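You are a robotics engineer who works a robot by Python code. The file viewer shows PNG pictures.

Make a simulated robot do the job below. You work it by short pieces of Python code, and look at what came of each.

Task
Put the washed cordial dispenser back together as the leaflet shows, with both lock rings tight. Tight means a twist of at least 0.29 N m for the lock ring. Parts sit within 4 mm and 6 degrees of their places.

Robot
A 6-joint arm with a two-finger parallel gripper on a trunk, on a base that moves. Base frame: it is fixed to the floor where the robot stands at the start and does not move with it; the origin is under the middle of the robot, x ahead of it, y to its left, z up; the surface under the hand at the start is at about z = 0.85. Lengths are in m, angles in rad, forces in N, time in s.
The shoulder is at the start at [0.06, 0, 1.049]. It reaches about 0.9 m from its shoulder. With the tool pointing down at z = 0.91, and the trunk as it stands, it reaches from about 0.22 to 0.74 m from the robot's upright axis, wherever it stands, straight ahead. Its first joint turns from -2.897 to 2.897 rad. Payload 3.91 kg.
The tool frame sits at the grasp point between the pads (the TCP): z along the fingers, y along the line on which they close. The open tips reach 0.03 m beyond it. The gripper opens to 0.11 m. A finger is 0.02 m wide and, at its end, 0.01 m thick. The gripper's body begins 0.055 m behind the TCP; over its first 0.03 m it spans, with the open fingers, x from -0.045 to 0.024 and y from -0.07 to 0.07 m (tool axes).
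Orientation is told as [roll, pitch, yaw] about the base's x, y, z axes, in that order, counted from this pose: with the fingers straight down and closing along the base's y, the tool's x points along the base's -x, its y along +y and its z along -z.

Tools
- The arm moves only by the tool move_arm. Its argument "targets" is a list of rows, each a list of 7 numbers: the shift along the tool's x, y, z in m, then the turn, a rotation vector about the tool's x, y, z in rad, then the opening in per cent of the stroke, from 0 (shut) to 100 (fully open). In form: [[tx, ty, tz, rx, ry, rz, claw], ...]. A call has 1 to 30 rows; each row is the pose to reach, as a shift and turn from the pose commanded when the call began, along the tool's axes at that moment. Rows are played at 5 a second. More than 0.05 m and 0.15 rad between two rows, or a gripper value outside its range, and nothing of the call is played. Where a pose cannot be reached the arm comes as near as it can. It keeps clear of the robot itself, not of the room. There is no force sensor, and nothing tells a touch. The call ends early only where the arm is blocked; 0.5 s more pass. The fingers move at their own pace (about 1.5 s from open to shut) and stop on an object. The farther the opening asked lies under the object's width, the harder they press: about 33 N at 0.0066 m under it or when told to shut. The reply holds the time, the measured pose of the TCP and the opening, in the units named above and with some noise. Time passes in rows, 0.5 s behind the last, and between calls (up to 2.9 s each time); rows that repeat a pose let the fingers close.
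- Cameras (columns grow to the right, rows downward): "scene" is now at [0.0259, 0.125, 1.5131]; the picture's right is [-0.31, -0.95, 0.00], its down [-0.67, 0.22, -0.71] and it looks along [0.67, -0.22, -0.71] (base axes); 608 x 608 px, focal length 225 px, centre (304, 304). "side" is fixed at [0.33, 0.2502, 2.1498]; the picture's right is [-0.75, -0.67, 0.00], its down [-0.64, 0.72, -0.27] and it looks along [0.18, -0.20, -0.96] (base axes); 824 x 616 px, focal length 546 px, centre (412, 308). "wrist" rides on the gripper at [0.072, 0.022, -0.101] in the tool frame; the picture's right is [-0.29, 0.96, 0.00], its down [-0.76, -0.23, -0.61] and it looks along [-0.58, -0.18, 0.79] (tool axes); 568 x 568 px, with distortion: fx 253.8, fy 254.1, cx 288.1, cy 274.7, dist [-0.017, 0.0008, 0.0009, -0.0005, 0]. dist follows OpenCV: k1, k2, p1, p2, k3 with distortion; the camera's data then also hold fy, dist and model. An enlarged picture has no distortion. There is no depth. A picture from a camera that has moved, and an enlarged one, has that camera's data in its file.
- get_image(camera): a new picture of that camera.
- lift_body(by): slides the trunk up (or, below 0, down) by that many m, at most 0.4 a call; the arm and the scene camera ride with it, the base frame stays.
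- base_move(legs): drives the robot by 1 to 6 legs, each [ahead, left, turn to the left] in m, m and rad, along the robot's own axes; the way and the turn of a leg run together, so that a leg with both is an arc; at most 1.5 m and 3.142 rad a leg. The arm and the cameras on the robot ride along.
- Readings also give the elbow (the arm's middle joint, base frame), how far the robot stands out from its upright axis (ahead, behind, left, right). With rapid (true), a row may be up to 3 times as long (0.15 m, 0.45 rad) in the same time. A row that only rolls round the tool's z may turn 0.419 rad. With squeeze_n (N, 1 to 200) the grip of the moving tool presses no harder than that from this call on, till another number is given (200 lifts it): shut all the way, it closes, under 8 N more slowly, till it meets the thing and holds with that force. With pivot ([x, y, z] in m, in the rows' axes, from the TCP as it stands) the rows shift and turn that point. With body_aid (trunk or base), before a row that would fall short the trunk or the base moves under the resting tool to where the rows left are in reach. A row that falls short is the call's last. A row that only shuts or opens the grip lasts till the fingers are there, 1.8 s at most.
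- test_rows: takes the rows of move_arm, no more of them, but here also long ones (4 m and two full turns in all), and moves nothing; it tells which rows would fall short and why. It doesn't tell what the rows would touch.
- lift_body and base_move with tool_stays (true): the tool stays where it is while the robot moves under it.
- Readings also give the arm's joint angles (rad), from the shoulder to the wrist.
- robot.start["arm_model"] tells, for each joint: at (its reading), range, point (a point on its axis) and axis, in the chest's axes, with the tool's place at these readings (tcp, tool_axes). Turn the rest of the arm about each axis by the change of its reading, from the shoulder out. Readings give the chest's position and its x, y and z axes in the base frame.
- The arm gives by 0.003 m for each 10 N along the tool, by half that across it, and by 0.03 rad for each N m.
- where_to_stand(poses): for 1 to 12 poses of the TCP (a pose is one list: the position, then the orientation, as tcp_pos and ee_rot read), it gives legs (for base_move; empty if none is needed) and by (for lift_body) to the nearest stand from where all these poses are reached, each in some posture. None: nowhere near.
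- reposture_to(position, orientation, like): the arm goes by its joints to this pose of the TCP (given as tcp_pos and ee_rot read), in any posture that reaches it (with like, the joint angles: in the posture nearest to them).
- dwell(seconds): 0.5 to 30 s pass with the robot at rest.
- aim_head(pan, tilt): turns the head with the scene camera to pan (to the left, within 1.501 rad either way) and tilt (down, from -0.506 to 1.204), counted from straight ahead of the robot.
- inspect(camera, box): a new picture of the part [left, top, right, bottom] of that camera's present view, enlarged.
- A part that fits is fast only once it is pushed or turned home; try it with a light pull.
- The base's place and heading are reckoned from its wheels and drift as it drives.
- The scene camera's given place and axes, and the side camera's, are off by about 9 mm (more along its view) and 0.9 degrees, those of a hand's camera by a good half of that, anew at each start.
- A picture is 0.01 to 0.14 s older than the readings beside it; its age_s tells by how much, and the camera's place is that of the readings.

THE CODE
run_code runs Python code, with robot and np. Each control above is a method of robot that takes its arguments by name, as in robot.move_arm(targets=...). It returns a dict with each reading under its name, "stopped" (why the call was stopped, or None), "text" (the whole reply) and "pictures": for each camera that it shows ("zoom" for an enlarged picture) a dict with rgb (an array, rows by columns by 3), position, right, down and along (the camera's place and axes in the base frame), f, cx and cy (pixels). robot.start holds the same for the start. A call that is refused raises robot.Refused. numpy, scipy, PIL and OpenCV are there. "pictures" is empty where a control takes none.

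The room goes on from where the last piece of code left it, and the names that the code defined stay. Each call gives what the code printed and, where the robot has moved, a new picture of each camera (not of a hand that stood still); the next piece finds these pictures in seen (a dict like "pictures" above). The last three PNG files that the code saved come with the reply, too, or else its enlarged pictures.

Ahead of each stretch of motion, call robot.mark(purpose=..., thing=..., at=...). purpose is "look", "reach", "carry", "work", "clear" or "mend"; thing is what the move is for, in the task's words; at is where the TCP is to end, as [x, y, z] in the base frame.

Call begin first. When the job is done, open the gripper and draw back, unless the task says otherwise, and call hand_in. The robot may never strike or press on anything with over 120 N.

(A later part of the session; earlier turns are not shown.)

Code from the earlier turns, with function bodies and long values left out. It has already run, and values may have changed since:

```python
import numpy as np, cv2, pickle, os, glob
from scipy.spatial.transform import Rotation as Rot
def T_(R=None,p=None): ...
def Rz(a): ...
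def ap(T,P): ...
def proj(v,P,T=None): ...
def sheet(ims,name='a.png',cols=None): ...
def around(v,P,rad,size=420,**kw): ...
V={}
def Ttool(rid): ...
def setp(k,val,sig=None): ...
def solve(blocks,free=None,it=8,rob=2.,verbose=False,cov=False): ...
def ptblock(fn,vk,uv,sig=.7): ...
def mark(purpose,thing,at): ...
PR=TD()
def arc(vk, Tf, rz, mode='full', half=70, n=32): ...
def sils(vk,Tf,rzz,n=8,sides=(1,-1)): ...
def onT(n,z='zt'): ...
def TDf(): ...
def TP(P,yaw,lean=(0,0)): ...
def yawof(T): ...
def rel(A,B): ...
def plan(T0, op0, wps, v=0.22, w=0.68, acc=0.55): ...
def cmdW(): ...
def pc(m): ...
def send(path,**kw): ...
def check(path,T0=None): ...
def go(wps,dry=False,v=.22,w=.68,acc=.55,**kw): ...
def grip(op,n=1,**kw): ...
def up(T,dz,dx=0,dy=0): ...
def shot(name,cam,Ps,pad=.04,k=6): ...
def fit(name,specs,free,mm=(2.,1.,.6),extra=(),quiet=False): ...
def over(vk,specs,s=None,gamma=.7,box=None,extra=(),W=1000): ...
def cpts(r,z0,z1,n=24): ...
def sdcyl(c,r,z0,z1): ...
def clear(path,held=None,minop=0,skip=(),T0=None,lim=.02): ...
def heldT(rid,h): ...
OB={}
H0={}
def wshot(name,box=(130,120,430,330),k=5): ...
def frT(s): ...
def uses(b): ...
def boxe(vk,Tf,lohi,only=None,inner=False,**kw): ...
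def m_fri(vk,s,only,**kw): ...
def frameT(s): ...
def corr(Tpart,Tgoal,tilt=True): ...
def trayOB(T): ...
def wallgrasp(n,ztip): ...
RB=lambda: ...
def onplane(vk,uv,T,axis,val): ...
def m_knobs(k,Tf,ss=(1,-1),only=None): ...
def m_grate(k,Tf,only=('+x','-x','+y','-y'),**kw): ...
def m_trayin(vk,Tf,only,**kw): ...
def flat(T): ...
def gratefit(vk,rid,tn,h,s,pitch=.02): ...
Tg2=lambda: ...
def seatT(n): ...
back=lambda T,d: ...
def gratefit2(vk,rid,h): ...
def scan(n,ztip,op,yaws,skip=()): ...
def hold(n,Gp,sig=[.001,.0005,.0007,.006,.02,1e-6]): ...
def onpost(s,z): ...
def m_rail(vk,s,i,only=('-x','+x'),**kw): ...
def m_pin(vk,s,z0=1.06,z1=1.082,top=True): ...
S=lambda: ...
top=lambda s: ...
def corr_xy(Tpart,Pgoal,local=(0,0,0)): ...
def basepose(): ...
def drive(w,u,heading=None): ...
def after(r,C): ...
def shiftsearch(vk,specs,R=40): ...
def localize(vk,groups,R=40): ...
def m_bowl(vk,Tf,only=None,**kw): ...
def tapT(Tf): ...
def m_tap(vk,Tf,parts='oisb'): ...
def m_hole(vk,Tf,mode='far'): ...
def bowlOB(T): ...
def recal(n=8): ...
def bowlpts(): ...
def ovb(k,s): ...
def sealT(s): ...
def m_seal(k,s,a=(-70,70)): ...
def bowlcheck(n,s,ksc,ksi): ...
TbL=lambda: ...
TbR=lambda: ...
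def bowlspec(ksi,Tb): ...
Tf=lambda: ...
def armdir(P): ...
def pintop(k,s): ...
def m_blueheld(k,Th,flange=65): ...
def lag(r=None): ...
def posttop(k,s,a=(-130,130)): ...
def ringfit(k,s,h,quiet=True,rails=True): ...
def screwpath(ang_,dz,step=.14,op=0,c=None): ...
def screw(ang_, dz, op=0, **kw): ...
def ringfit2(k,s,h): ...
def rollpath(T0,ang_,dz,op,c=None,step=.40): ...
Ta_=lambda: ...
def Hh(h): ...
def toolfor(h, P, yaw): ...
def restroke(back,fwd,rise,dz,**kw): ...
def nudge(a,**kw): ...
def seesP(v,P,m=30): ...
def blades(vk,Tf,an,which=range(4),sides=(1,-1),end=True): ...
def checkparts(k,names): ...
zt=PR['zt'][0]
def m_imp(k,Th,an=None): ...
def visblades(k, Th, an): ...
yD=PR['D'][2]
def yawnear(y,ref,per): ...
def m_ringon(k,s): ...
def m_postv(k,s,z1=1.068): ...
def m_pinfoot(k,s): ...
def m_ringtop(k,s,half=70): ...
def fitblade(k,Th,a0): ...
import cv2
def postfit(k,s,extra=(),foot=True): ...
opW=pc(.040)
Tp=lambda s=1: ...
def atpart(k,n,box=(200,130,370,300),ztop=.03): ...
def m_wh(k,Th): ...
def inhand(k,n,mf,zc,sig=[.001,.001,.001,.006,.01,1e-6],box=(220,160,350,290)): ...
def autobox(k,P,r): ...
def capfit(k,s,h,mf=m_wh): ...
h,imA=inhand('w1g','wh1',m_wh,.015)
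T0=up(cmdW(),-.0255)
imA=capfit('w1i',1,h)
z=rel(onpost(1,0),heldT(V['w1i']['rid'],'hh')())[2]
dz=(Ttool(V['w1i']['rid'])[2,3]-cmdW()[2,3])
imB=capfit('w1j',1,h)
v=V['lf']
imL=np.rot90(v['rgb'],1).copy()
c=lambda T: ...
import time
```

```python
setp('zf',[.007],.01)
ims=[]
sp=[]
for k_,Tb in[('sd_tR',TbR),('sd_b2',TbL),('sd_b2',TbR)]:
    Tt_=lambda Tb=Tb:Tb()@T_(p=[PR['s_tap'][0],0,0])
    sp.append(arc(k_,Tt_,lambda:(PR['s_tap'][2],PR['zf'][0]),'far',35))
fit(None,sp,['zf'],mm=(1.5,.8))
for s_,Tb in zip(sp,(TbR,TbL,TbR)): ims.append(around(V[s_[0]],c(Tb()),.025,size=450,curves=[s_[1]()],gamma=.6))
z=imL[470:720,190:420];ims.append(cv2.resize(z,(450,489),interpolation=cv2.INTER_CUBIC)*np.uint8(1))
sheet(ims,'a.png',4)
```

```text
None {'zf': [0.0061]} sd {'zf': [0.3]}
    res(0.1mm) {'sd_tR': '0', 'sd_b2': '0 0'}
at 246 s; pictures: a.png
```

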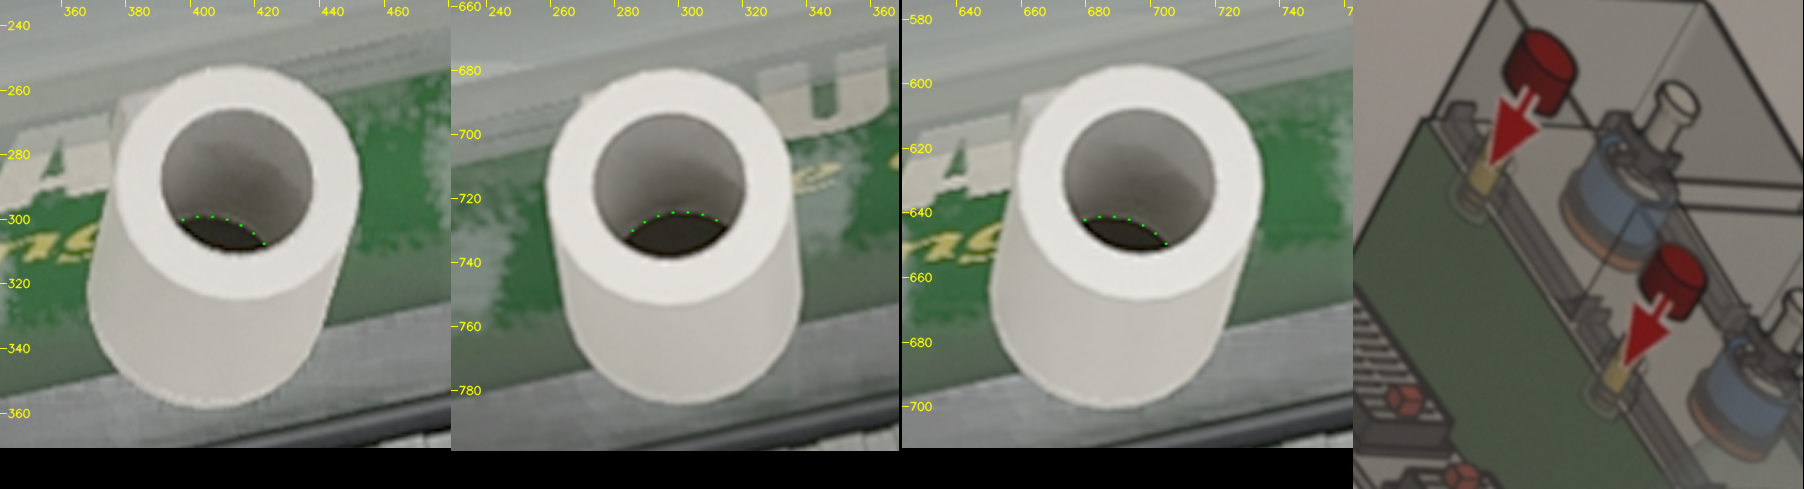

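```python
Tc=cmdW()
OB['capL']=sdcyl(onpost(1,0)[:3,3],.0117,1.0734,1.1074)
imB=checkparts('sc_p5',['yel1','yel2','red2'])
opY=pc(.034);ZY=.0713
Gy=TP([*PR['yel2'][:2],zt+ZY],np.radians(-52))
Ta=up(Tc,1.170-Tc[2,3])
wps=[dict(T=Ta,op=opW,r=.02),dict(T=TP([.645,.125,1.17],np.radians(-63)),op=opY,r=.06),dict(T=up(Gy,.08),op=opY,r=.05),dict(T=Gy,op=opY,v=.15)]
path=plan(Tc,opW,wps);d=clear(path,None,0,skip=('yel2','capL'));assert d>.009
mark('clear','white cap (left bowl)',Ta[:3,3])
grip(opW,squeeze_n=200)
mark('reach','yellow plunger',Gy[:3,3])
go(wps)
p,im=atpart('y2a','yel2',box=(200,120,370,290));sheet([im],'a.png',1)
```

```text
yel1 [ 0. -1.] | yel2 [ 0. -2.] | red2 [ 0. -1.] | 
clear mm: {'fing-pinL': np.float64(15.8), 'fing-bowlL': np.float64(17.7)}
t=246.7 stop: None tcp [ 0.673  -0.021   1.1288] yaw -71.8 op 0.0402 | read-cmd mm [1.6 0.1 0.2] mrad [-3.7  5.1  2.9] q [0.58, 0.91, 0.0, 0.74, -0.01, 1.49, 0.68] chest z 1.144
rows 14 qmin [ 0.04  0.59  0.7  -0.    0.7   0.68  0.  ] qmax [0.58  0.898 1.585 0.    1.571 0.879 0.   ] dq [0.07 0.09 0.16 0.   0.1  0.03]
t=250.5 stop: None tcp [0.6173 0.2902 0.9263] yaw -52.1 op 0.034 | read-cmd mm [ 1.  -0.4  0.5] mrad [-0.6  0.8 -1.1] q [0.04, 0.85, 0.0, 1.58, -0.0, 0.71, 0.87] chest z 1.144
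[5. 9.]
None {'t114': [0.0013, -0.0003, 0.0002, 0.0, 0.0005, 0.0]} sd {'t114': [0.2, 0.1, 0.4, 1.1, 1.2, 1.2]}
    res(0.1mm) {'y2a': '1 1 -1 2'}
part in tool [ 0.4 -0.5 72.4] tool-cmd [0.5 0.1 1.1]
at 251 s; pictures: scene, wrist, side, a.png
```

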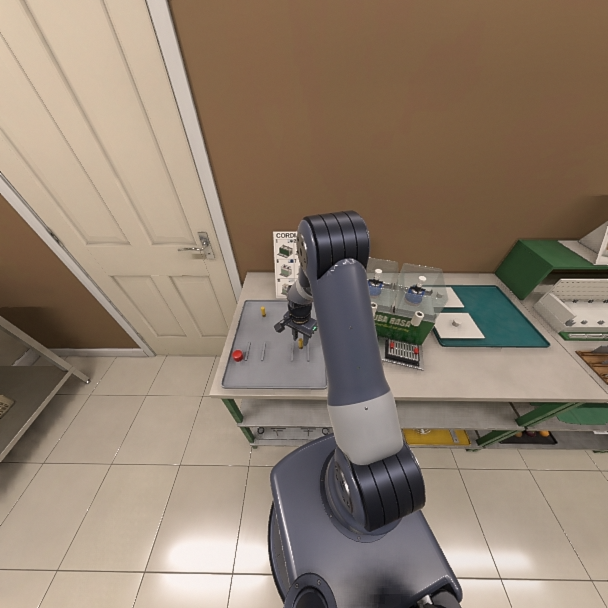

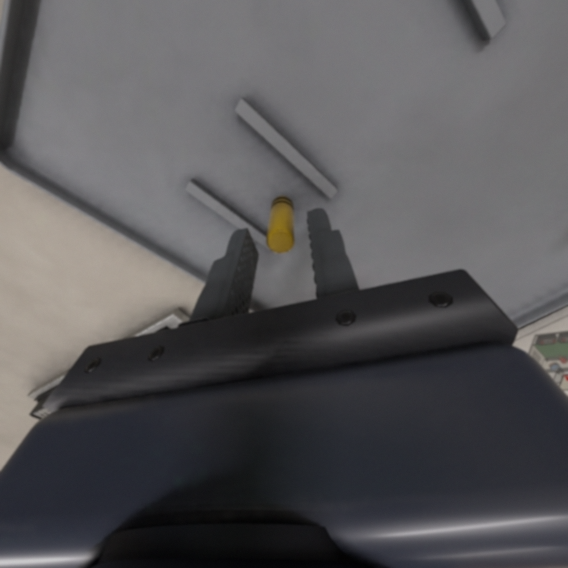

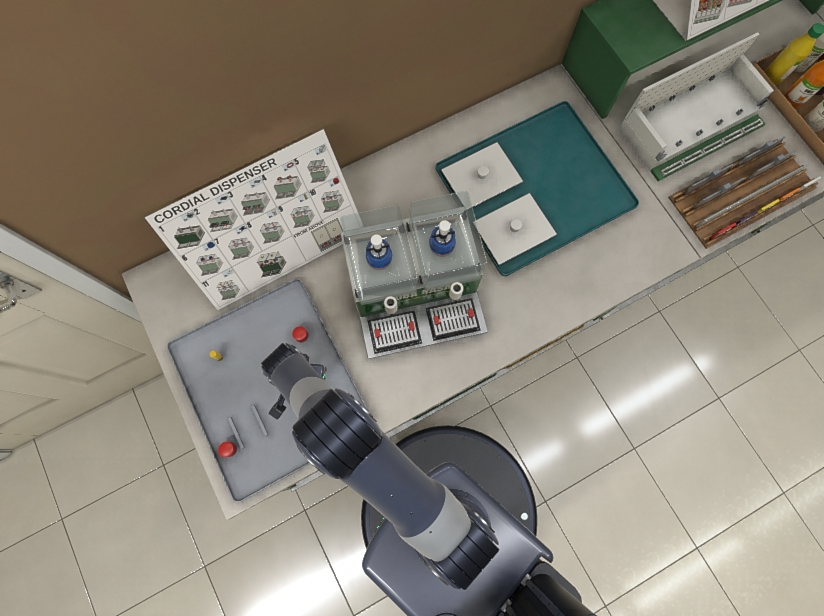

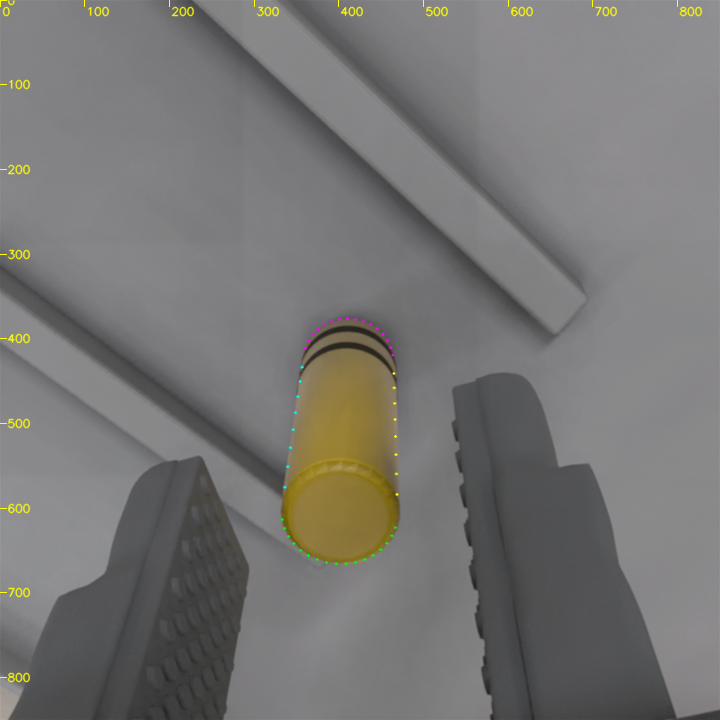

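```python
G=up(cmdW(),-.001)@T_(p=[.0003,-.0004,0])
send([(G,pc(.026)),(G,0)],squeeze_n=30)
def m_yel(k,Th,bottom=True,z0=.012):
    S=lambda:PR['s_yel']
    return [arc(k,Th,lambda:(S()[0],S()[1]),'far',45)]+sils(k,Th,lambda:(S()[0],z0,.036))+([arc(k,Th,lambda:(S()[0],0),'near',70)] if bottom else [])
h,im=inhand('y2g','yel2',m_yel,.025,box=(220,150,350,280));print(np.round(PR[h]*1e3,1));sheet([im],'a.png',1)
def ontap(s,z): return (TbL if s>0 else TbR)()@T_(p=[PR['s_tap'][0],0,z])
ZT=PR['s_tap'][4]
yelP=ap(Hh(h),cpts(.0078,0,.052))
Hv=toolfor(h,ontap(-1,ZT+.005)[:3,3]+[-.0007,-.0005,0],yD);Tc=cmdW()
Pm=ap(TDf(),[-.175,.06,0]);Pm[2]=Hv[2,3]+.025
wps=[dict(T=up(Tc,.07),op=0,r=.05),dict(T=TP(Pm,yD),op=0,r=.06),dict(T=up(Hv,.025),op=0,r=.015),dict(T=Hv,op=0,v=.12)]
path=plan(Tc,0,wps);print(check(path));d=clear(path,yelP,.015,skip=('table','bar2','bar3'),lim=.03)
print(np.round([np.r_[p[0][:3,3],np.degrees(yawof(p[0]))] for p in path],3))
```

```text
t=251.2 stop: None tcp [0.6169 0.2904 0.925 ] yaw -52.1 op 0.0147 | read-cmd mm [ 1.1 -0.2  0.2] mrad [-1.2  1.6 -1.1] q [0.04, 0.85, 0.0, 1.58, -0.0, 0.7, 0.87] chest z 1.144
[0. 3.]
None {'h_yel2': [0.0006, -0.0002, -0.0003, 0.0003, -0.0026, 0.0]} sd {'h_yel2': [0.3, 0.2, 0.7, 4.3, 5.5, 0.0]}
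    res(0.1mm) {'y2g': '0 0 _ 1'}
in hand [ 0.5 -0.4 71.2]
[ 0.6 -0.2 -0.3  0.3 -2.6  0. ]
rows 14 qmin [ 0.04  0.41  1.25  0.    0.72 -0.26  0.  ] qmax [0.875 0.828 1.62  0.001 1.331 0.874 0.   ] dq [0.09 0.09 0.08 0.   0.08 0.14]
True
clear mm: {'held-bowlR': np.float64(5.0), 'fing-bowlR': np.float64(10.6)}
[[  0.616   0.291   0.935 -52.   ]
 [  0.615   0.289   0.967 -52.   ]
 [  0.607   0.271   1.006 -50.697]
 [  0.594   0.24    1.032 -48.085]
 [  0.58    0.206   1.056 -45.553]
 [  0.566   0.173   1.081 -43.022]
 [  0.552   0.14    1.105 -40.49 ]
 [  0.538   0.107   1.129 -37.954]
 [  0.524   0.07    1.147 -35.338]
 [  0.512   0.03    1.156 -35.038]
 [  0.501  -0.012   1.157 -35.038]
 [  0.491  -0.052   1.157 -35.038]
 [  0.486  -0.069   1.143 -35.038]
 [  0.486  -0.069   1.132 -35.038]]
at 251 s; pictures: scene, wrist, side, a.png
```

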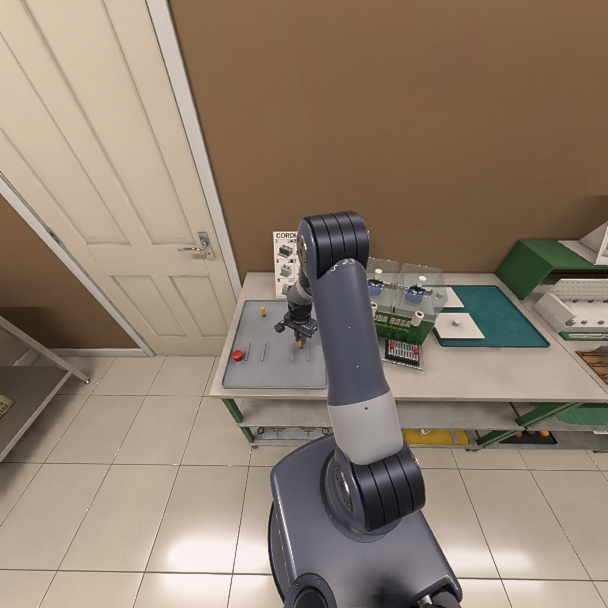

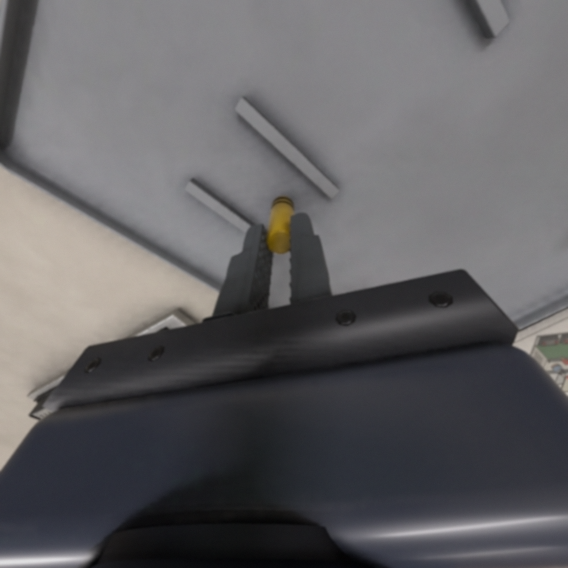

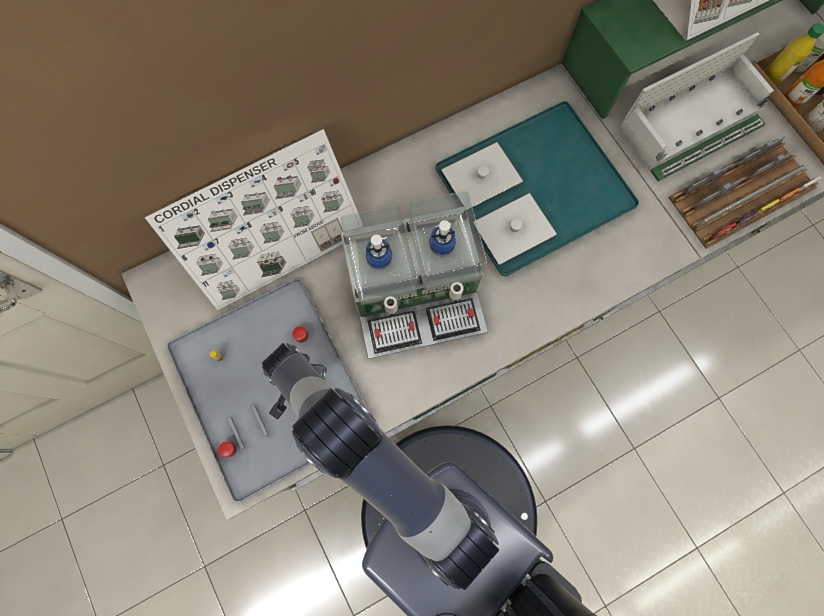

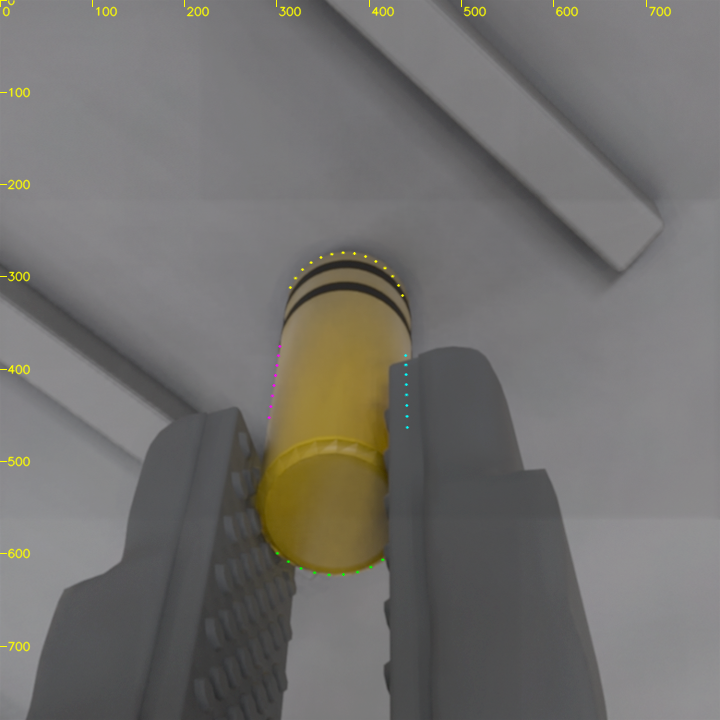

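```python
mark('carry','yellow plunger (right tap)',toolfor(h,ontap(-1,.0061)[:3,3],yD)[:3,3])
go(wps)
k='y2h';wshot(k,(225,140,345,270),6);rid=V[k]['rid'];Th=heldT(rid,h)
def m_tapv(k,s):
    Tt=lambda:ontap(s,0);S=lambda:PR['s_tap']
    return [arc(k,Tt,lambda:(S()[1],S()[4]),'near',110),arc(k,Tt,lambda:(S()[2],S()[4]),'near',55),arc(k,Tt,lambda:(S()[1],S()[3]),'near',70)]+sils(k,Tt,lambda:(S()[1],.008,.04))
sf=m_tapv(k,-1);print(shiftsearch(k,sf,25))
sheet([over(k,sf+m_yel(k,Th),W=1100)],'a.png',1)
```

```text
rows 14 qmin [ 0.04  0.41  1.25  0.    0.72 -0.26  0.  ] qmax [0.875 0.828 1.62  0.001 1.331 0.874 0.   ] dq [0.09 0.09 0.08 0.   0.08 0.14]
t=255.1 stop: None tcp [ 0.487  -0.0689  1.1323] yaw -34.9 op 0.0146 | read-cmd mm [0.6 0.4 0.2] mrad [-4.1  2.9  2.8] q [0.87, 0.59, 0.0, 1.27, -0.0, 1.28, -0.25] chest z 1.143
[1. 3.]
at 255 s; pictures: scene, wrist, side, a.png
```

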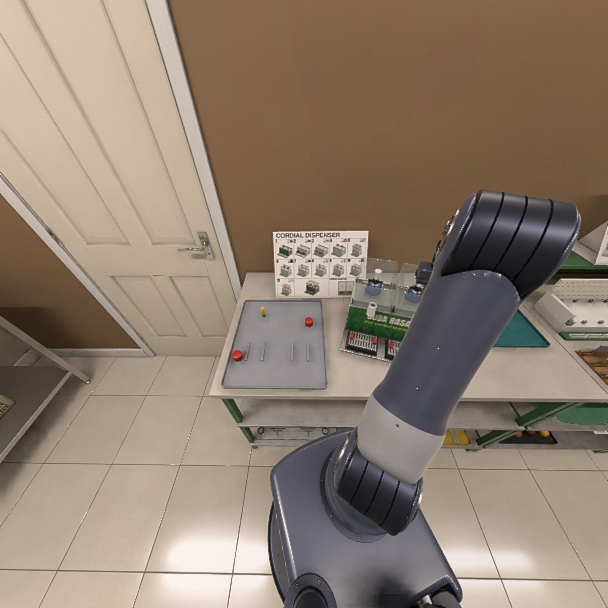

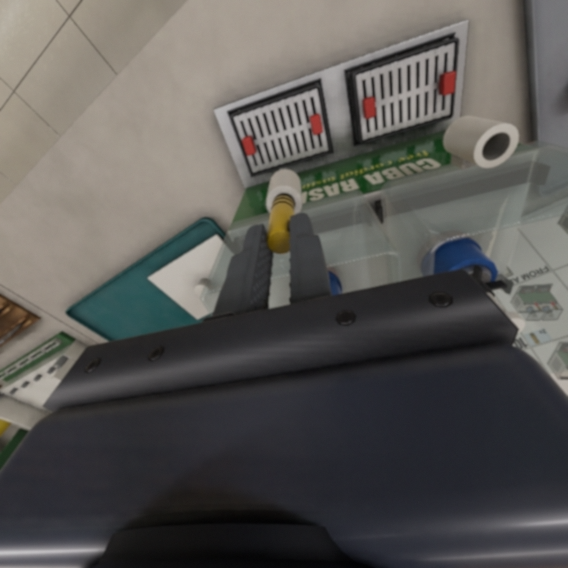

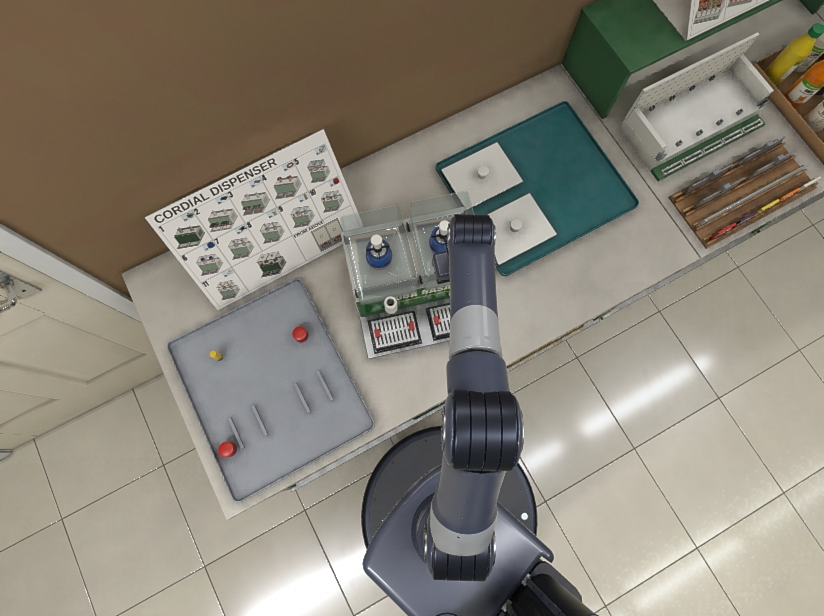

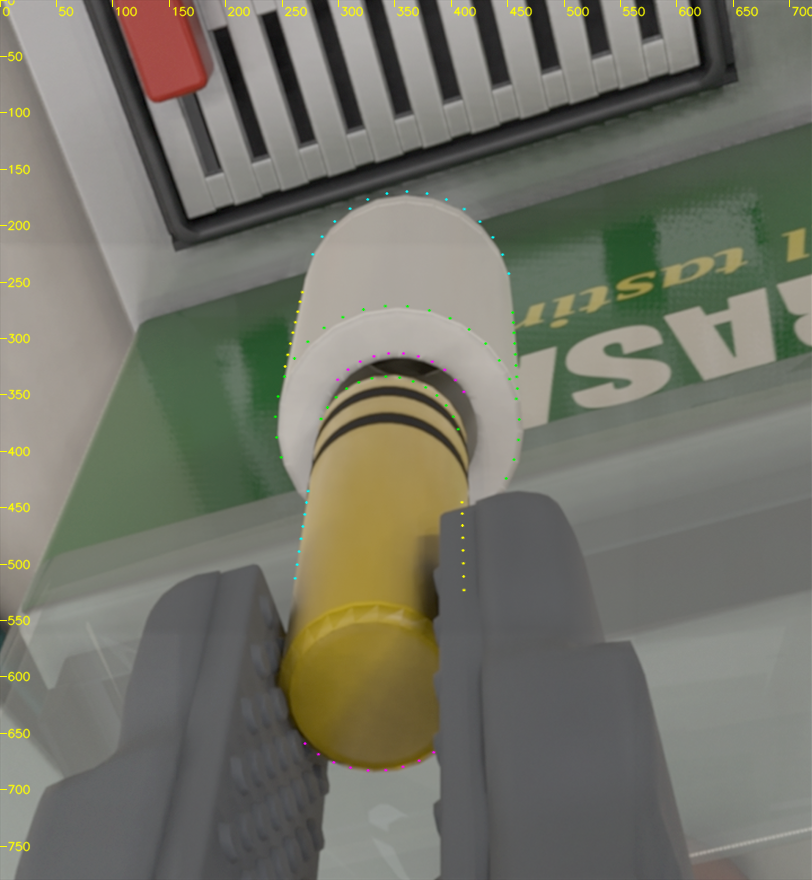

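```python
setp('s_or',[.008,.0028,.0048,.0078,.0098,.0516],[.0005,.002,.002,.002,.002,.001])
def m_or(k,Th,half=70,sides=(1,-1),z1=.02):
    S=lambda:PR['s_or']
    return [arc(k,Th,lambda i=i:(S()[0],S()[i]),'near',half,n=48) for i in(1,2,3,4)]+sils(k,Th,lambda:(S()[0],.011,z1),sides=sides)
ims=[]
for k_,Tf in[('i2a2',onT('yel2')),('y2a',onT('yel2')),('y2h',Th)]:
    ims.append(around(V[k_],ap(Tf(),[0,0,.008]),.016,size=600,curves=[s_[1]() for s_ in m_or(k_,Tf)],gamma=.6))
sheet(ims,'a.png',3)
```

```text
at 255 s; pictures: a.png
```

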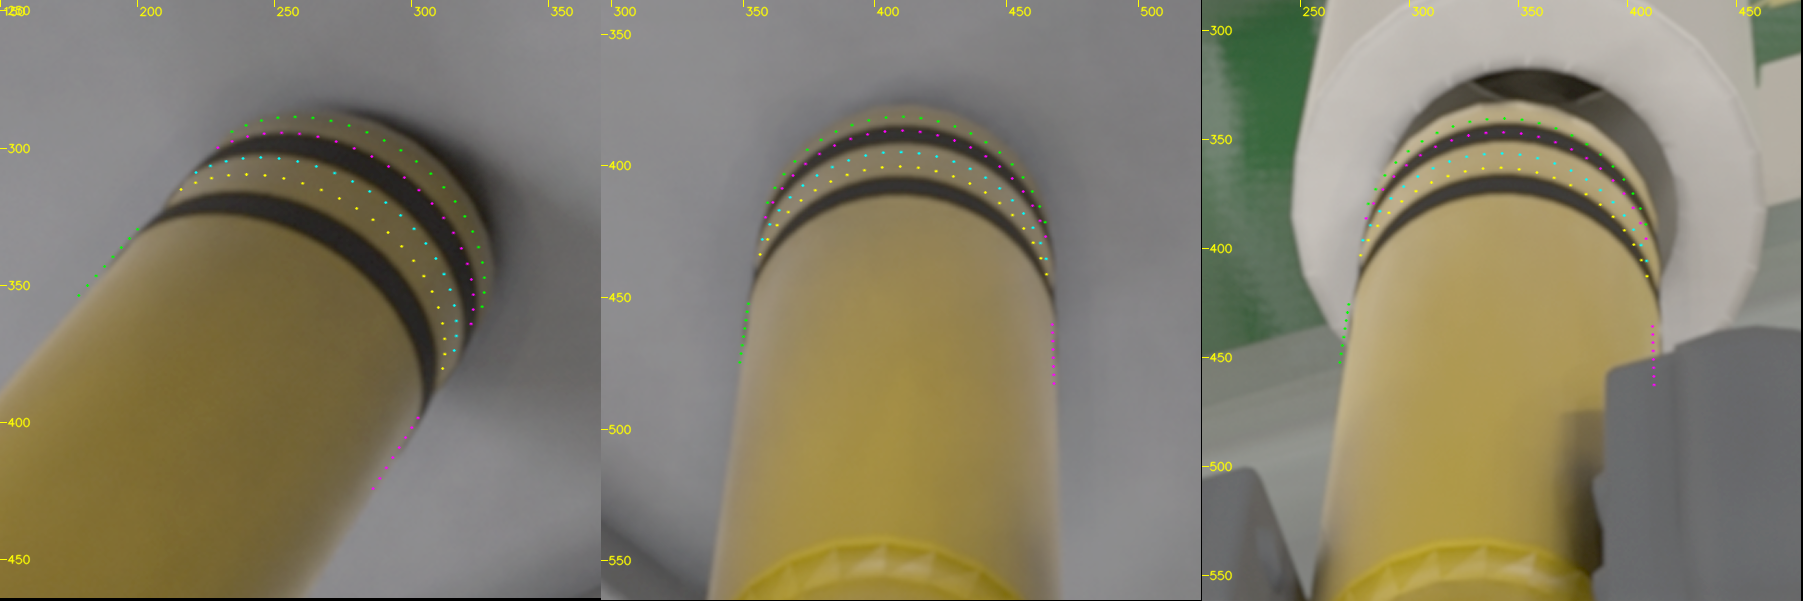

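```python
setp('s_or',[.008,.0046,.0069,.0112,.0136,.001],[.0003,.001,.001,.001,.001,.001])
def m_or(k,Th,half=70,sides=(1,-1),z1=.022,bottom=True):
    S=lambda:PR['s_or']
    return [arc(k,Th,lambda i=i:(S()[0],S()[i]),'near',half,n=48) for i in((1,2,3,4,5) if bottom else (1,2,3,4))]+sils(k,Th,lambda:(S()[0],.015,z1),sides=sides)
def m_ytop(k,Th): return [arc(k,Th,lambda:(.008,.0508),'far',45)]
setp('yy',[0,0,0],[.0005,.0005,.0003]);Ty=lambda:T_(p=PR['yy'])@onT('yel2')()
fit(None,m_or('i2a2',Ty,z1=.04)+m_or('y2a',Ty,z1=.04)+m_ytop('i2a2',Ty)+m_ytop('y2a',Ty),['s_or','yy'],mm=(.4,.3))
wshot('y2h2',(435,105,530,180),6)
st=m_tap('y2h2',TbL,'oi')
c=ap(ontap(-1,ZT),[0,0,0]);d=shiftsearch(k,sf,25);solve([ptblock(lambda:c,k,proj(V[k],c)+d,1.5)],['t%d'%rid])
fit(None,sf+st,['t%d'%rid],mm=(.8,.5,.4))
PR[h][1]+=.0003
sy=m_or(k,Th,z1=.018)+m_ytop(k,Th)
fit(None,sy,[h],mm=(.4,.3))
print('plunger',np.round(rel(ontap(-1,ZT),Th())*1e3,1),'in hand',np.round(Hh(h)[:3,3]*1e3,1),'tool-cmd',np.round((Ttool(rid)[:3,3]-cmdW()[:3,3])*1e3,1))
sheet([over(k,sf+sy,W=1000,box='auto'),over('y2h2',st,W=700)],'a.png',2)
```

```text
None {'s_or': [0.008, 0.0042, 0.0068, 0.0111, 0.0138, 0.0012], 'yy': [-0.0, 0.0, 0.0001]} sd {'s_or': [0.0, 0.2, 0.2, 0.2, 0.2, 0.2], 'yy': [0.0, 0.0, 0.1]}
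    res(0.1mm) {'i2a2': '1 1 1 1 0 2 0 -2', 'y2a': '-1 -1 -1 -1 0 1 2 0'}
None {'t116': [0.0003, -0.0001, 0.0004, -0.0004, 0.0002, 0.0004]} sd {'t116': [0.1, 0.1, 0.2, 1.1, 1.1, 0.7]}
    res(0.1mm) {'y2h': '-1 0 1 -1 0', 'y2h2': '0 -1'}
None {'h_yel2': [0.0001, 0.0002, 0.0003, 0.001, 0.006, -0.0]} sd {'h_yel2': [0.2, 0.1, 0.7, 4.4, 5.5, 0.0]}
    res(0.1mm) {'y2h': '0 0 0 0 0 0 -1 0'}
plunger [ -1.4  -0.2   6.5 -12.5   5.5   4.1] in hand [ 0.9  0.1 70.6] tool-cmd [-0.3  0.8  0.9]
at 255 s; pictures: a.png
```

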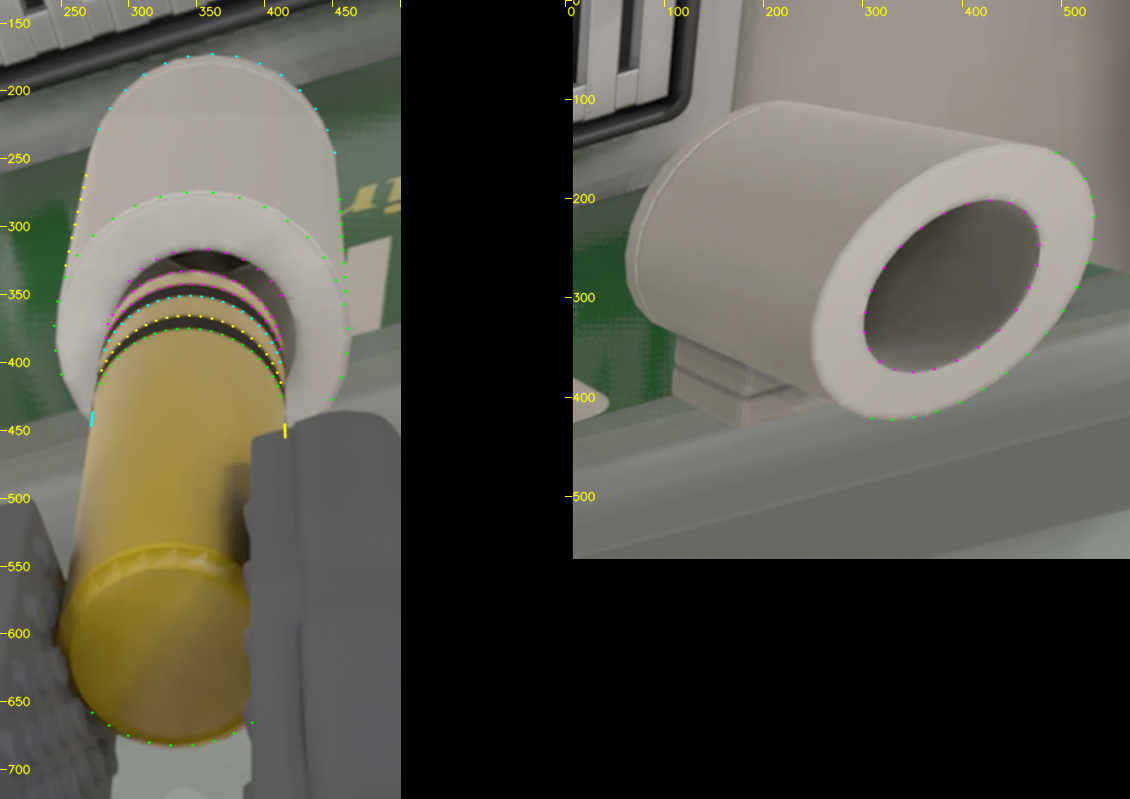

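```python
print(np.round(Rot.from_matrix(TbR()[:3,:3]@Rz(-yD)).as_rotvec()*1e3,1),np.round(Rot.from_matrix(TbL()[:3,:3]@Rz(-yD)).as_rotvec()*1e3,1))
def tapfit(k,s,h,mf,box=(225,140,345,280),near=110,inner=True):
    wshot(k,box,6);rid=V[k]['rid']
    Tt=lambda:ontap(s,0);S=lambda:PR['s_tap']
    sf=[arc(k,Tt,lambda:(S()[1],S()[3]),'near',70)]+sils(k,Tt,lambda:(S()[1],.008,.025))
    if near: sf+=[arc(k,Tt,lambda:(S()[1],S()[4]),'near',near)]
    if inner: sf+=[arc(k,Tt,lambda:(S()[2],S()[4]),'near',55)]
    b=autobox(k,ontap(-s,ZT)[:3,3],.017);st=[]
    if b[2]-b[0]>50 and b[3]-b[1]>50:
        wshot(k+'t',b,6);st=[arc(k+'t',lambda:ontap(-s,0),lambda:(S()[1],S()[3]),'near',60)]+sils(k+'t',lambda:ontap(-s,0),lambda:(S()[1],.008,.025))
    c=ontap(s,.02)[:3,3];d=shiftsearch(k,sf,25);solve([ptblock(lambda:c,k,proj(V[k],c)+d,1.5)],['t%d'%rid])
    fit(None,sf+st,['t%d'%rid],mm=(.8,.5,.4))
    hh='hh';H0[hh]=Hh(h);setp(hh,np.zeros(6),[.0007,.0003,.001,.005,.02,1e-6]);Th=heldT(rid,hh)
    sp=mf(k,Th);fit(None,sp,[hh],mm=(.6,.4))
    print('part',np.round(rel(ontap(s,ZT),Th())*1000,1),'tool-cmd',np.round((Ttool(rid)[:3,3]-cmdW()[:3,3])*1e3,1),'slip',np.round(PR[hh]*1e3,1))
    return over(k,sf+sp,W=900)
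l0=lag()
T1=corr_xy(Th(),ontap(-1,ZT+.003)[:3,3]);T2=up(T1,-.009)
go([dict(T=T1,op=0,r=.001,v=.05),dict(T=T2,op=0,v=.035)])
print('lag',l0,lag())
im=tapfit('y2i',-1,h,lambda k,Th:m_or(k,Th,z1=.018,bottom=False)[2:]+m_ytop(k,Th),inner=False)
sheet([im],'a.png',1)
```

```text
[ 7.4 -5.1 -1.9] [3.  1.2 7.9]
move mm [ 1.2 -0.6 -3.5]
rows 3 qmin [ 0.87  0.6   1.27 -0.    1.25 -0.25  0.  ] qmax [ 0.87   0.61   1.281 -0.     1.272 -0.251  0.   ] dq [0.   0.01 0.01 0.   0.01 0.  ]
t=256.0 stop: None tcp [ 0.4879 -0.0706  1.1205] yaw -34.9 op 0.0146 | read-cmd mm [ 0.3 -0.6  0.9] mrad [-4.1  2.9  2.8] q [0.87, 0.61, 0.0, 1.28, -0.0, 1.25, -0.25] chest z 1.143
lag 0.000997020584335706 0.0008882384031092538
None {'t117': [0.0002, 0.0003, 0.0004, -0.0001, 0.0003, -0.0011]} sd {'t117': [0.1, 0.1, 0.4, 1.1, 1.1, 0.8]}
    res(0.1mm) {'y2i': '0 -1 0 -1', 'y2it': '_ _ 0'}
None {'hh': [0.0, -0.0, -0.0001, -0.0002, 0.0023, -0.0]} sd {'hh': [0.2, 0.1, 0.7, 4.3, 8.0, 0.0]}
    res(0.1mm) {'y2i': '0 0 0 0 0'}
part [  0.7  -0.1  -6.5 -13.    8.5   5.1] tool-cmd [0.3 0.3 0.5] slip [ 0.  -0.  -0.1 -0.2  2.3 -0. ]
at 256 s; pictures: scene, wrist, side, a.png
```

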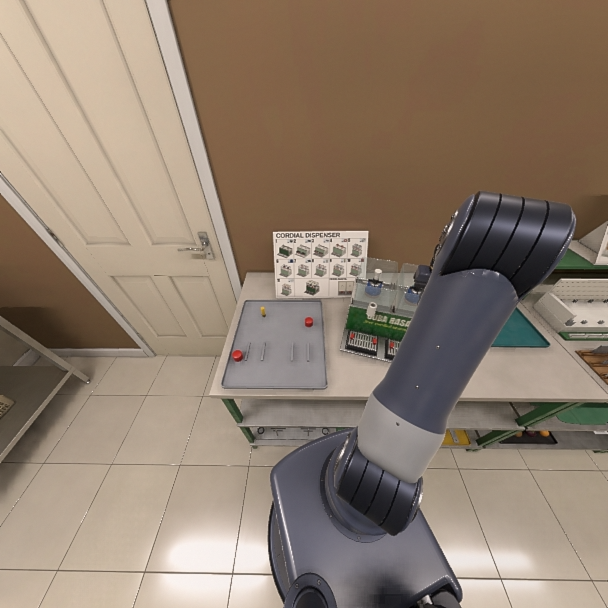

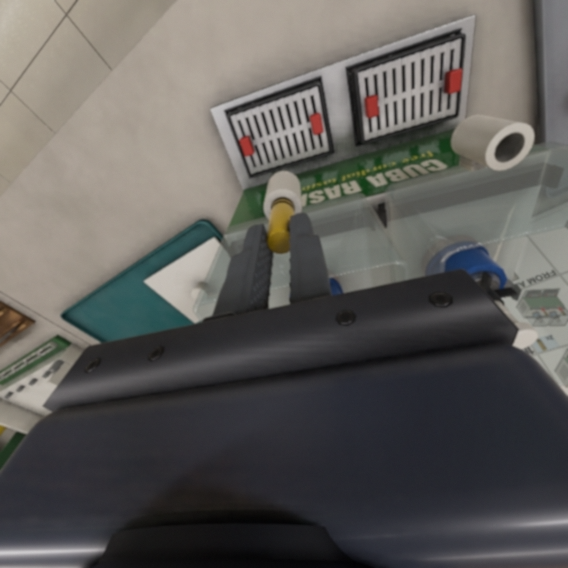

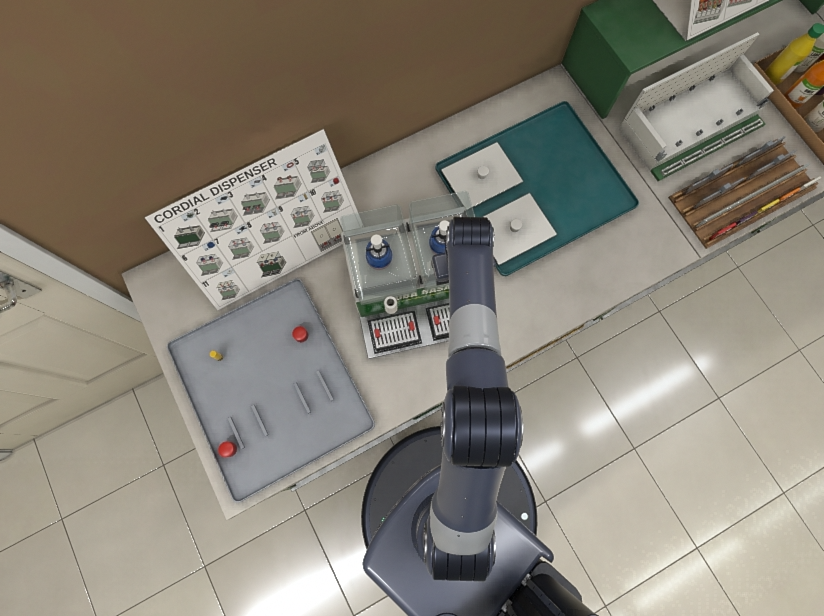

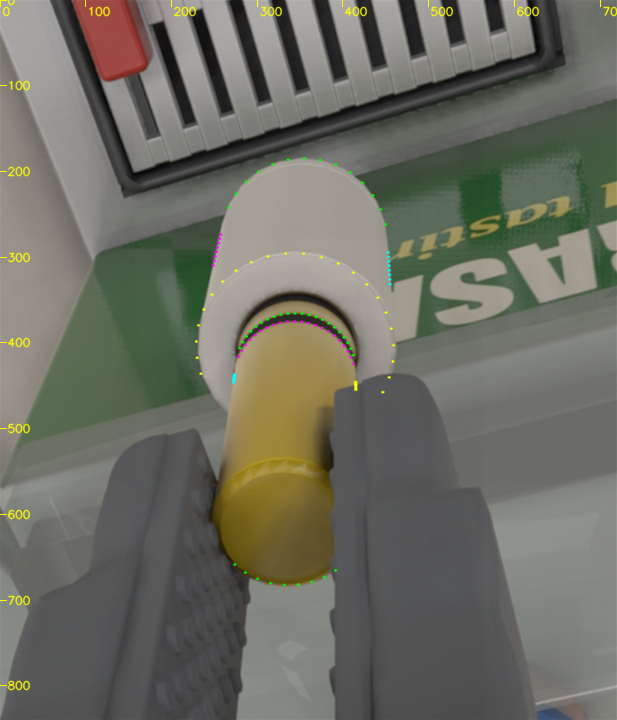

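```python
T2=up(cmdW(),-.0329-.003)@T_(p=[.0003,0,0])
mark('work','yellow plunger (right tap)',up(T2,.003)[:3,3])
go([dict(T=T2,op=0,v=.06)])
print('lag',lag())
im=tapfit('y2j',-1,h,lambda k,Th:m_ytop(k,Th),near=55,inner=False,box=(215,150,355,290))
sheet([im],'a.png',1)
```

```text
rows 4 qmin [ 0.87  0.62  1.29  0.    1.16 -0.25  0.  ] qmax [ 0.87   0.652  1.33   0.     1.231 -0.251  0.   ] dq [0.   0.01 0.01 0.   0.03 0.  ]
t=257.2 stop: None tcp [ 0.4873 -0.07    1.0866] yaw -34.9 op 0.0146 | read-cmd mm [-0.  -0.2  2.9] mrad [-5.2  1.3  2.8] q [0.87, 0.65, 0.0, 1.33, -0.0, 1.16, -0.25] chest z 1.143
lag 0.0035157805427641353
None {'t118': [0.0005, 0.0004, 0.0004, -0.0005, -0.0001, -0.0]} sd {'t118': [0.1, 0.1, 0.2, 1.1, 1.1, 0.7]}
    res(0.1mm) {'y2j': '0 -1 1 1', 'y2jt': '0 0 0'}
None {'hh': [-0.0, -0.0, -0.0, 0.0002, -0.0011, -0.0]} sd {'hh': [0.6, 0.2, 0.8, 4.4, 14.1, 0.0]}
    res(0.1mm) {'y2j': '0'}
part [  0.6  -0.1 -39.6 -12.2   1.2   3.9] tool-cmd [0.5 0.6 3.3] slip [-0.  -0.  -0.   0.2 -1.1 -0. ]
at 257 s; pictures: scene, wrist, side, a.png
```

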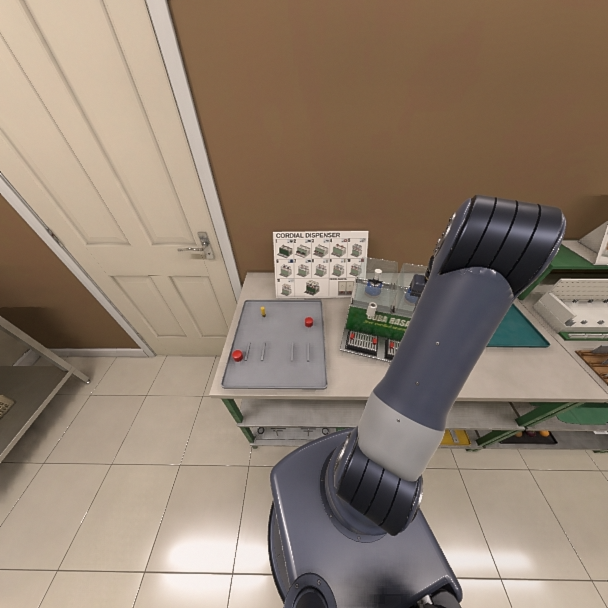

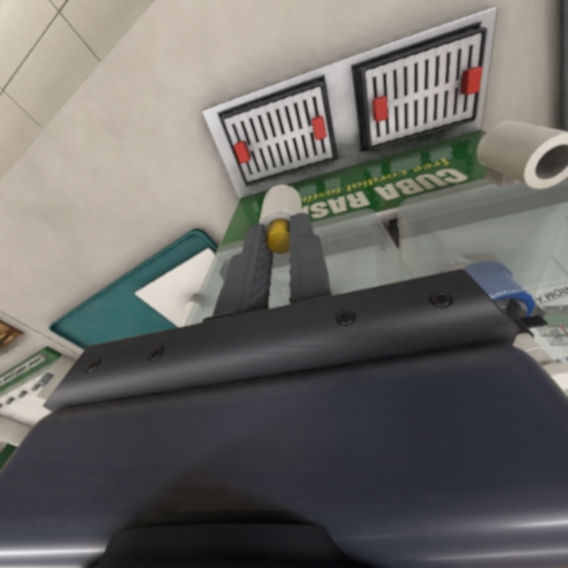

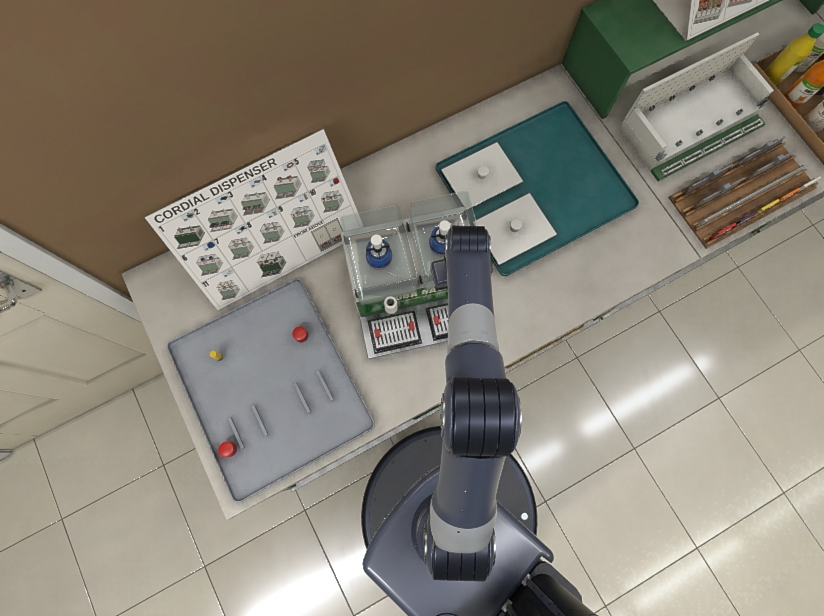

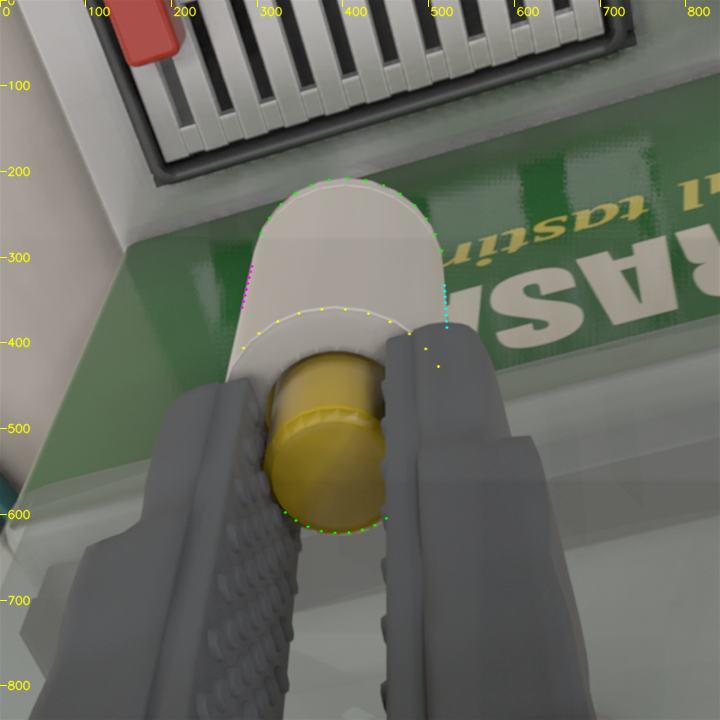

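```python
T0=cmdW()
send([(up(T0,.0044),0)])
print('lag',lag())
im=tapfit('y2k',-1,h,lambda k,Th:m_ytop(k,Th),near=55,inner=False,box=(215,150,355,290))
sheet([im],'a.png',1)
```

```text
t=257.7 stop: None tcp [ 0.4879 -0.0705  1.0877] yaw -34.9 op 0.0146 | read-cmd mm [ 0.6 -0.7 -0.4] mrad [-1.3  3.4  2.8] q [0.87, 0.65, 0.0, 1.32, -0.0, 1.17, -0.25] chest z 1.143
lag 0.00015083256814363288
None {'t119': [0.0001, 0.0001, 0.0003, -0.0002, -0.0001, -0.0]} sd {'t119': [0.1, 0.1, 0.2, 1.1, 1.1, 0.7]}
    res(0.1mm) {'y2k': '0 -1 1 0', 'y2kt': '0 0 0'}
None {'hh': [-0.0, -0.0, -0.0, 0.0001, -0.001, -0.0]} sd {'hh': [0.6, 0.2, 0.8, 4.4, 14.1, 0.0]}
    res(0.1mm) {'y2k': '0'}
part [  0.7  -0.3 -38.9 -11.2   6.8   3.9] tool-cmd [ 0.7  0.1 -0.5] slip [-0.  -0.  -0.   0.1 -1.  -0. ]
at 258 s; pictures: scene, wrist, side, a.png
```

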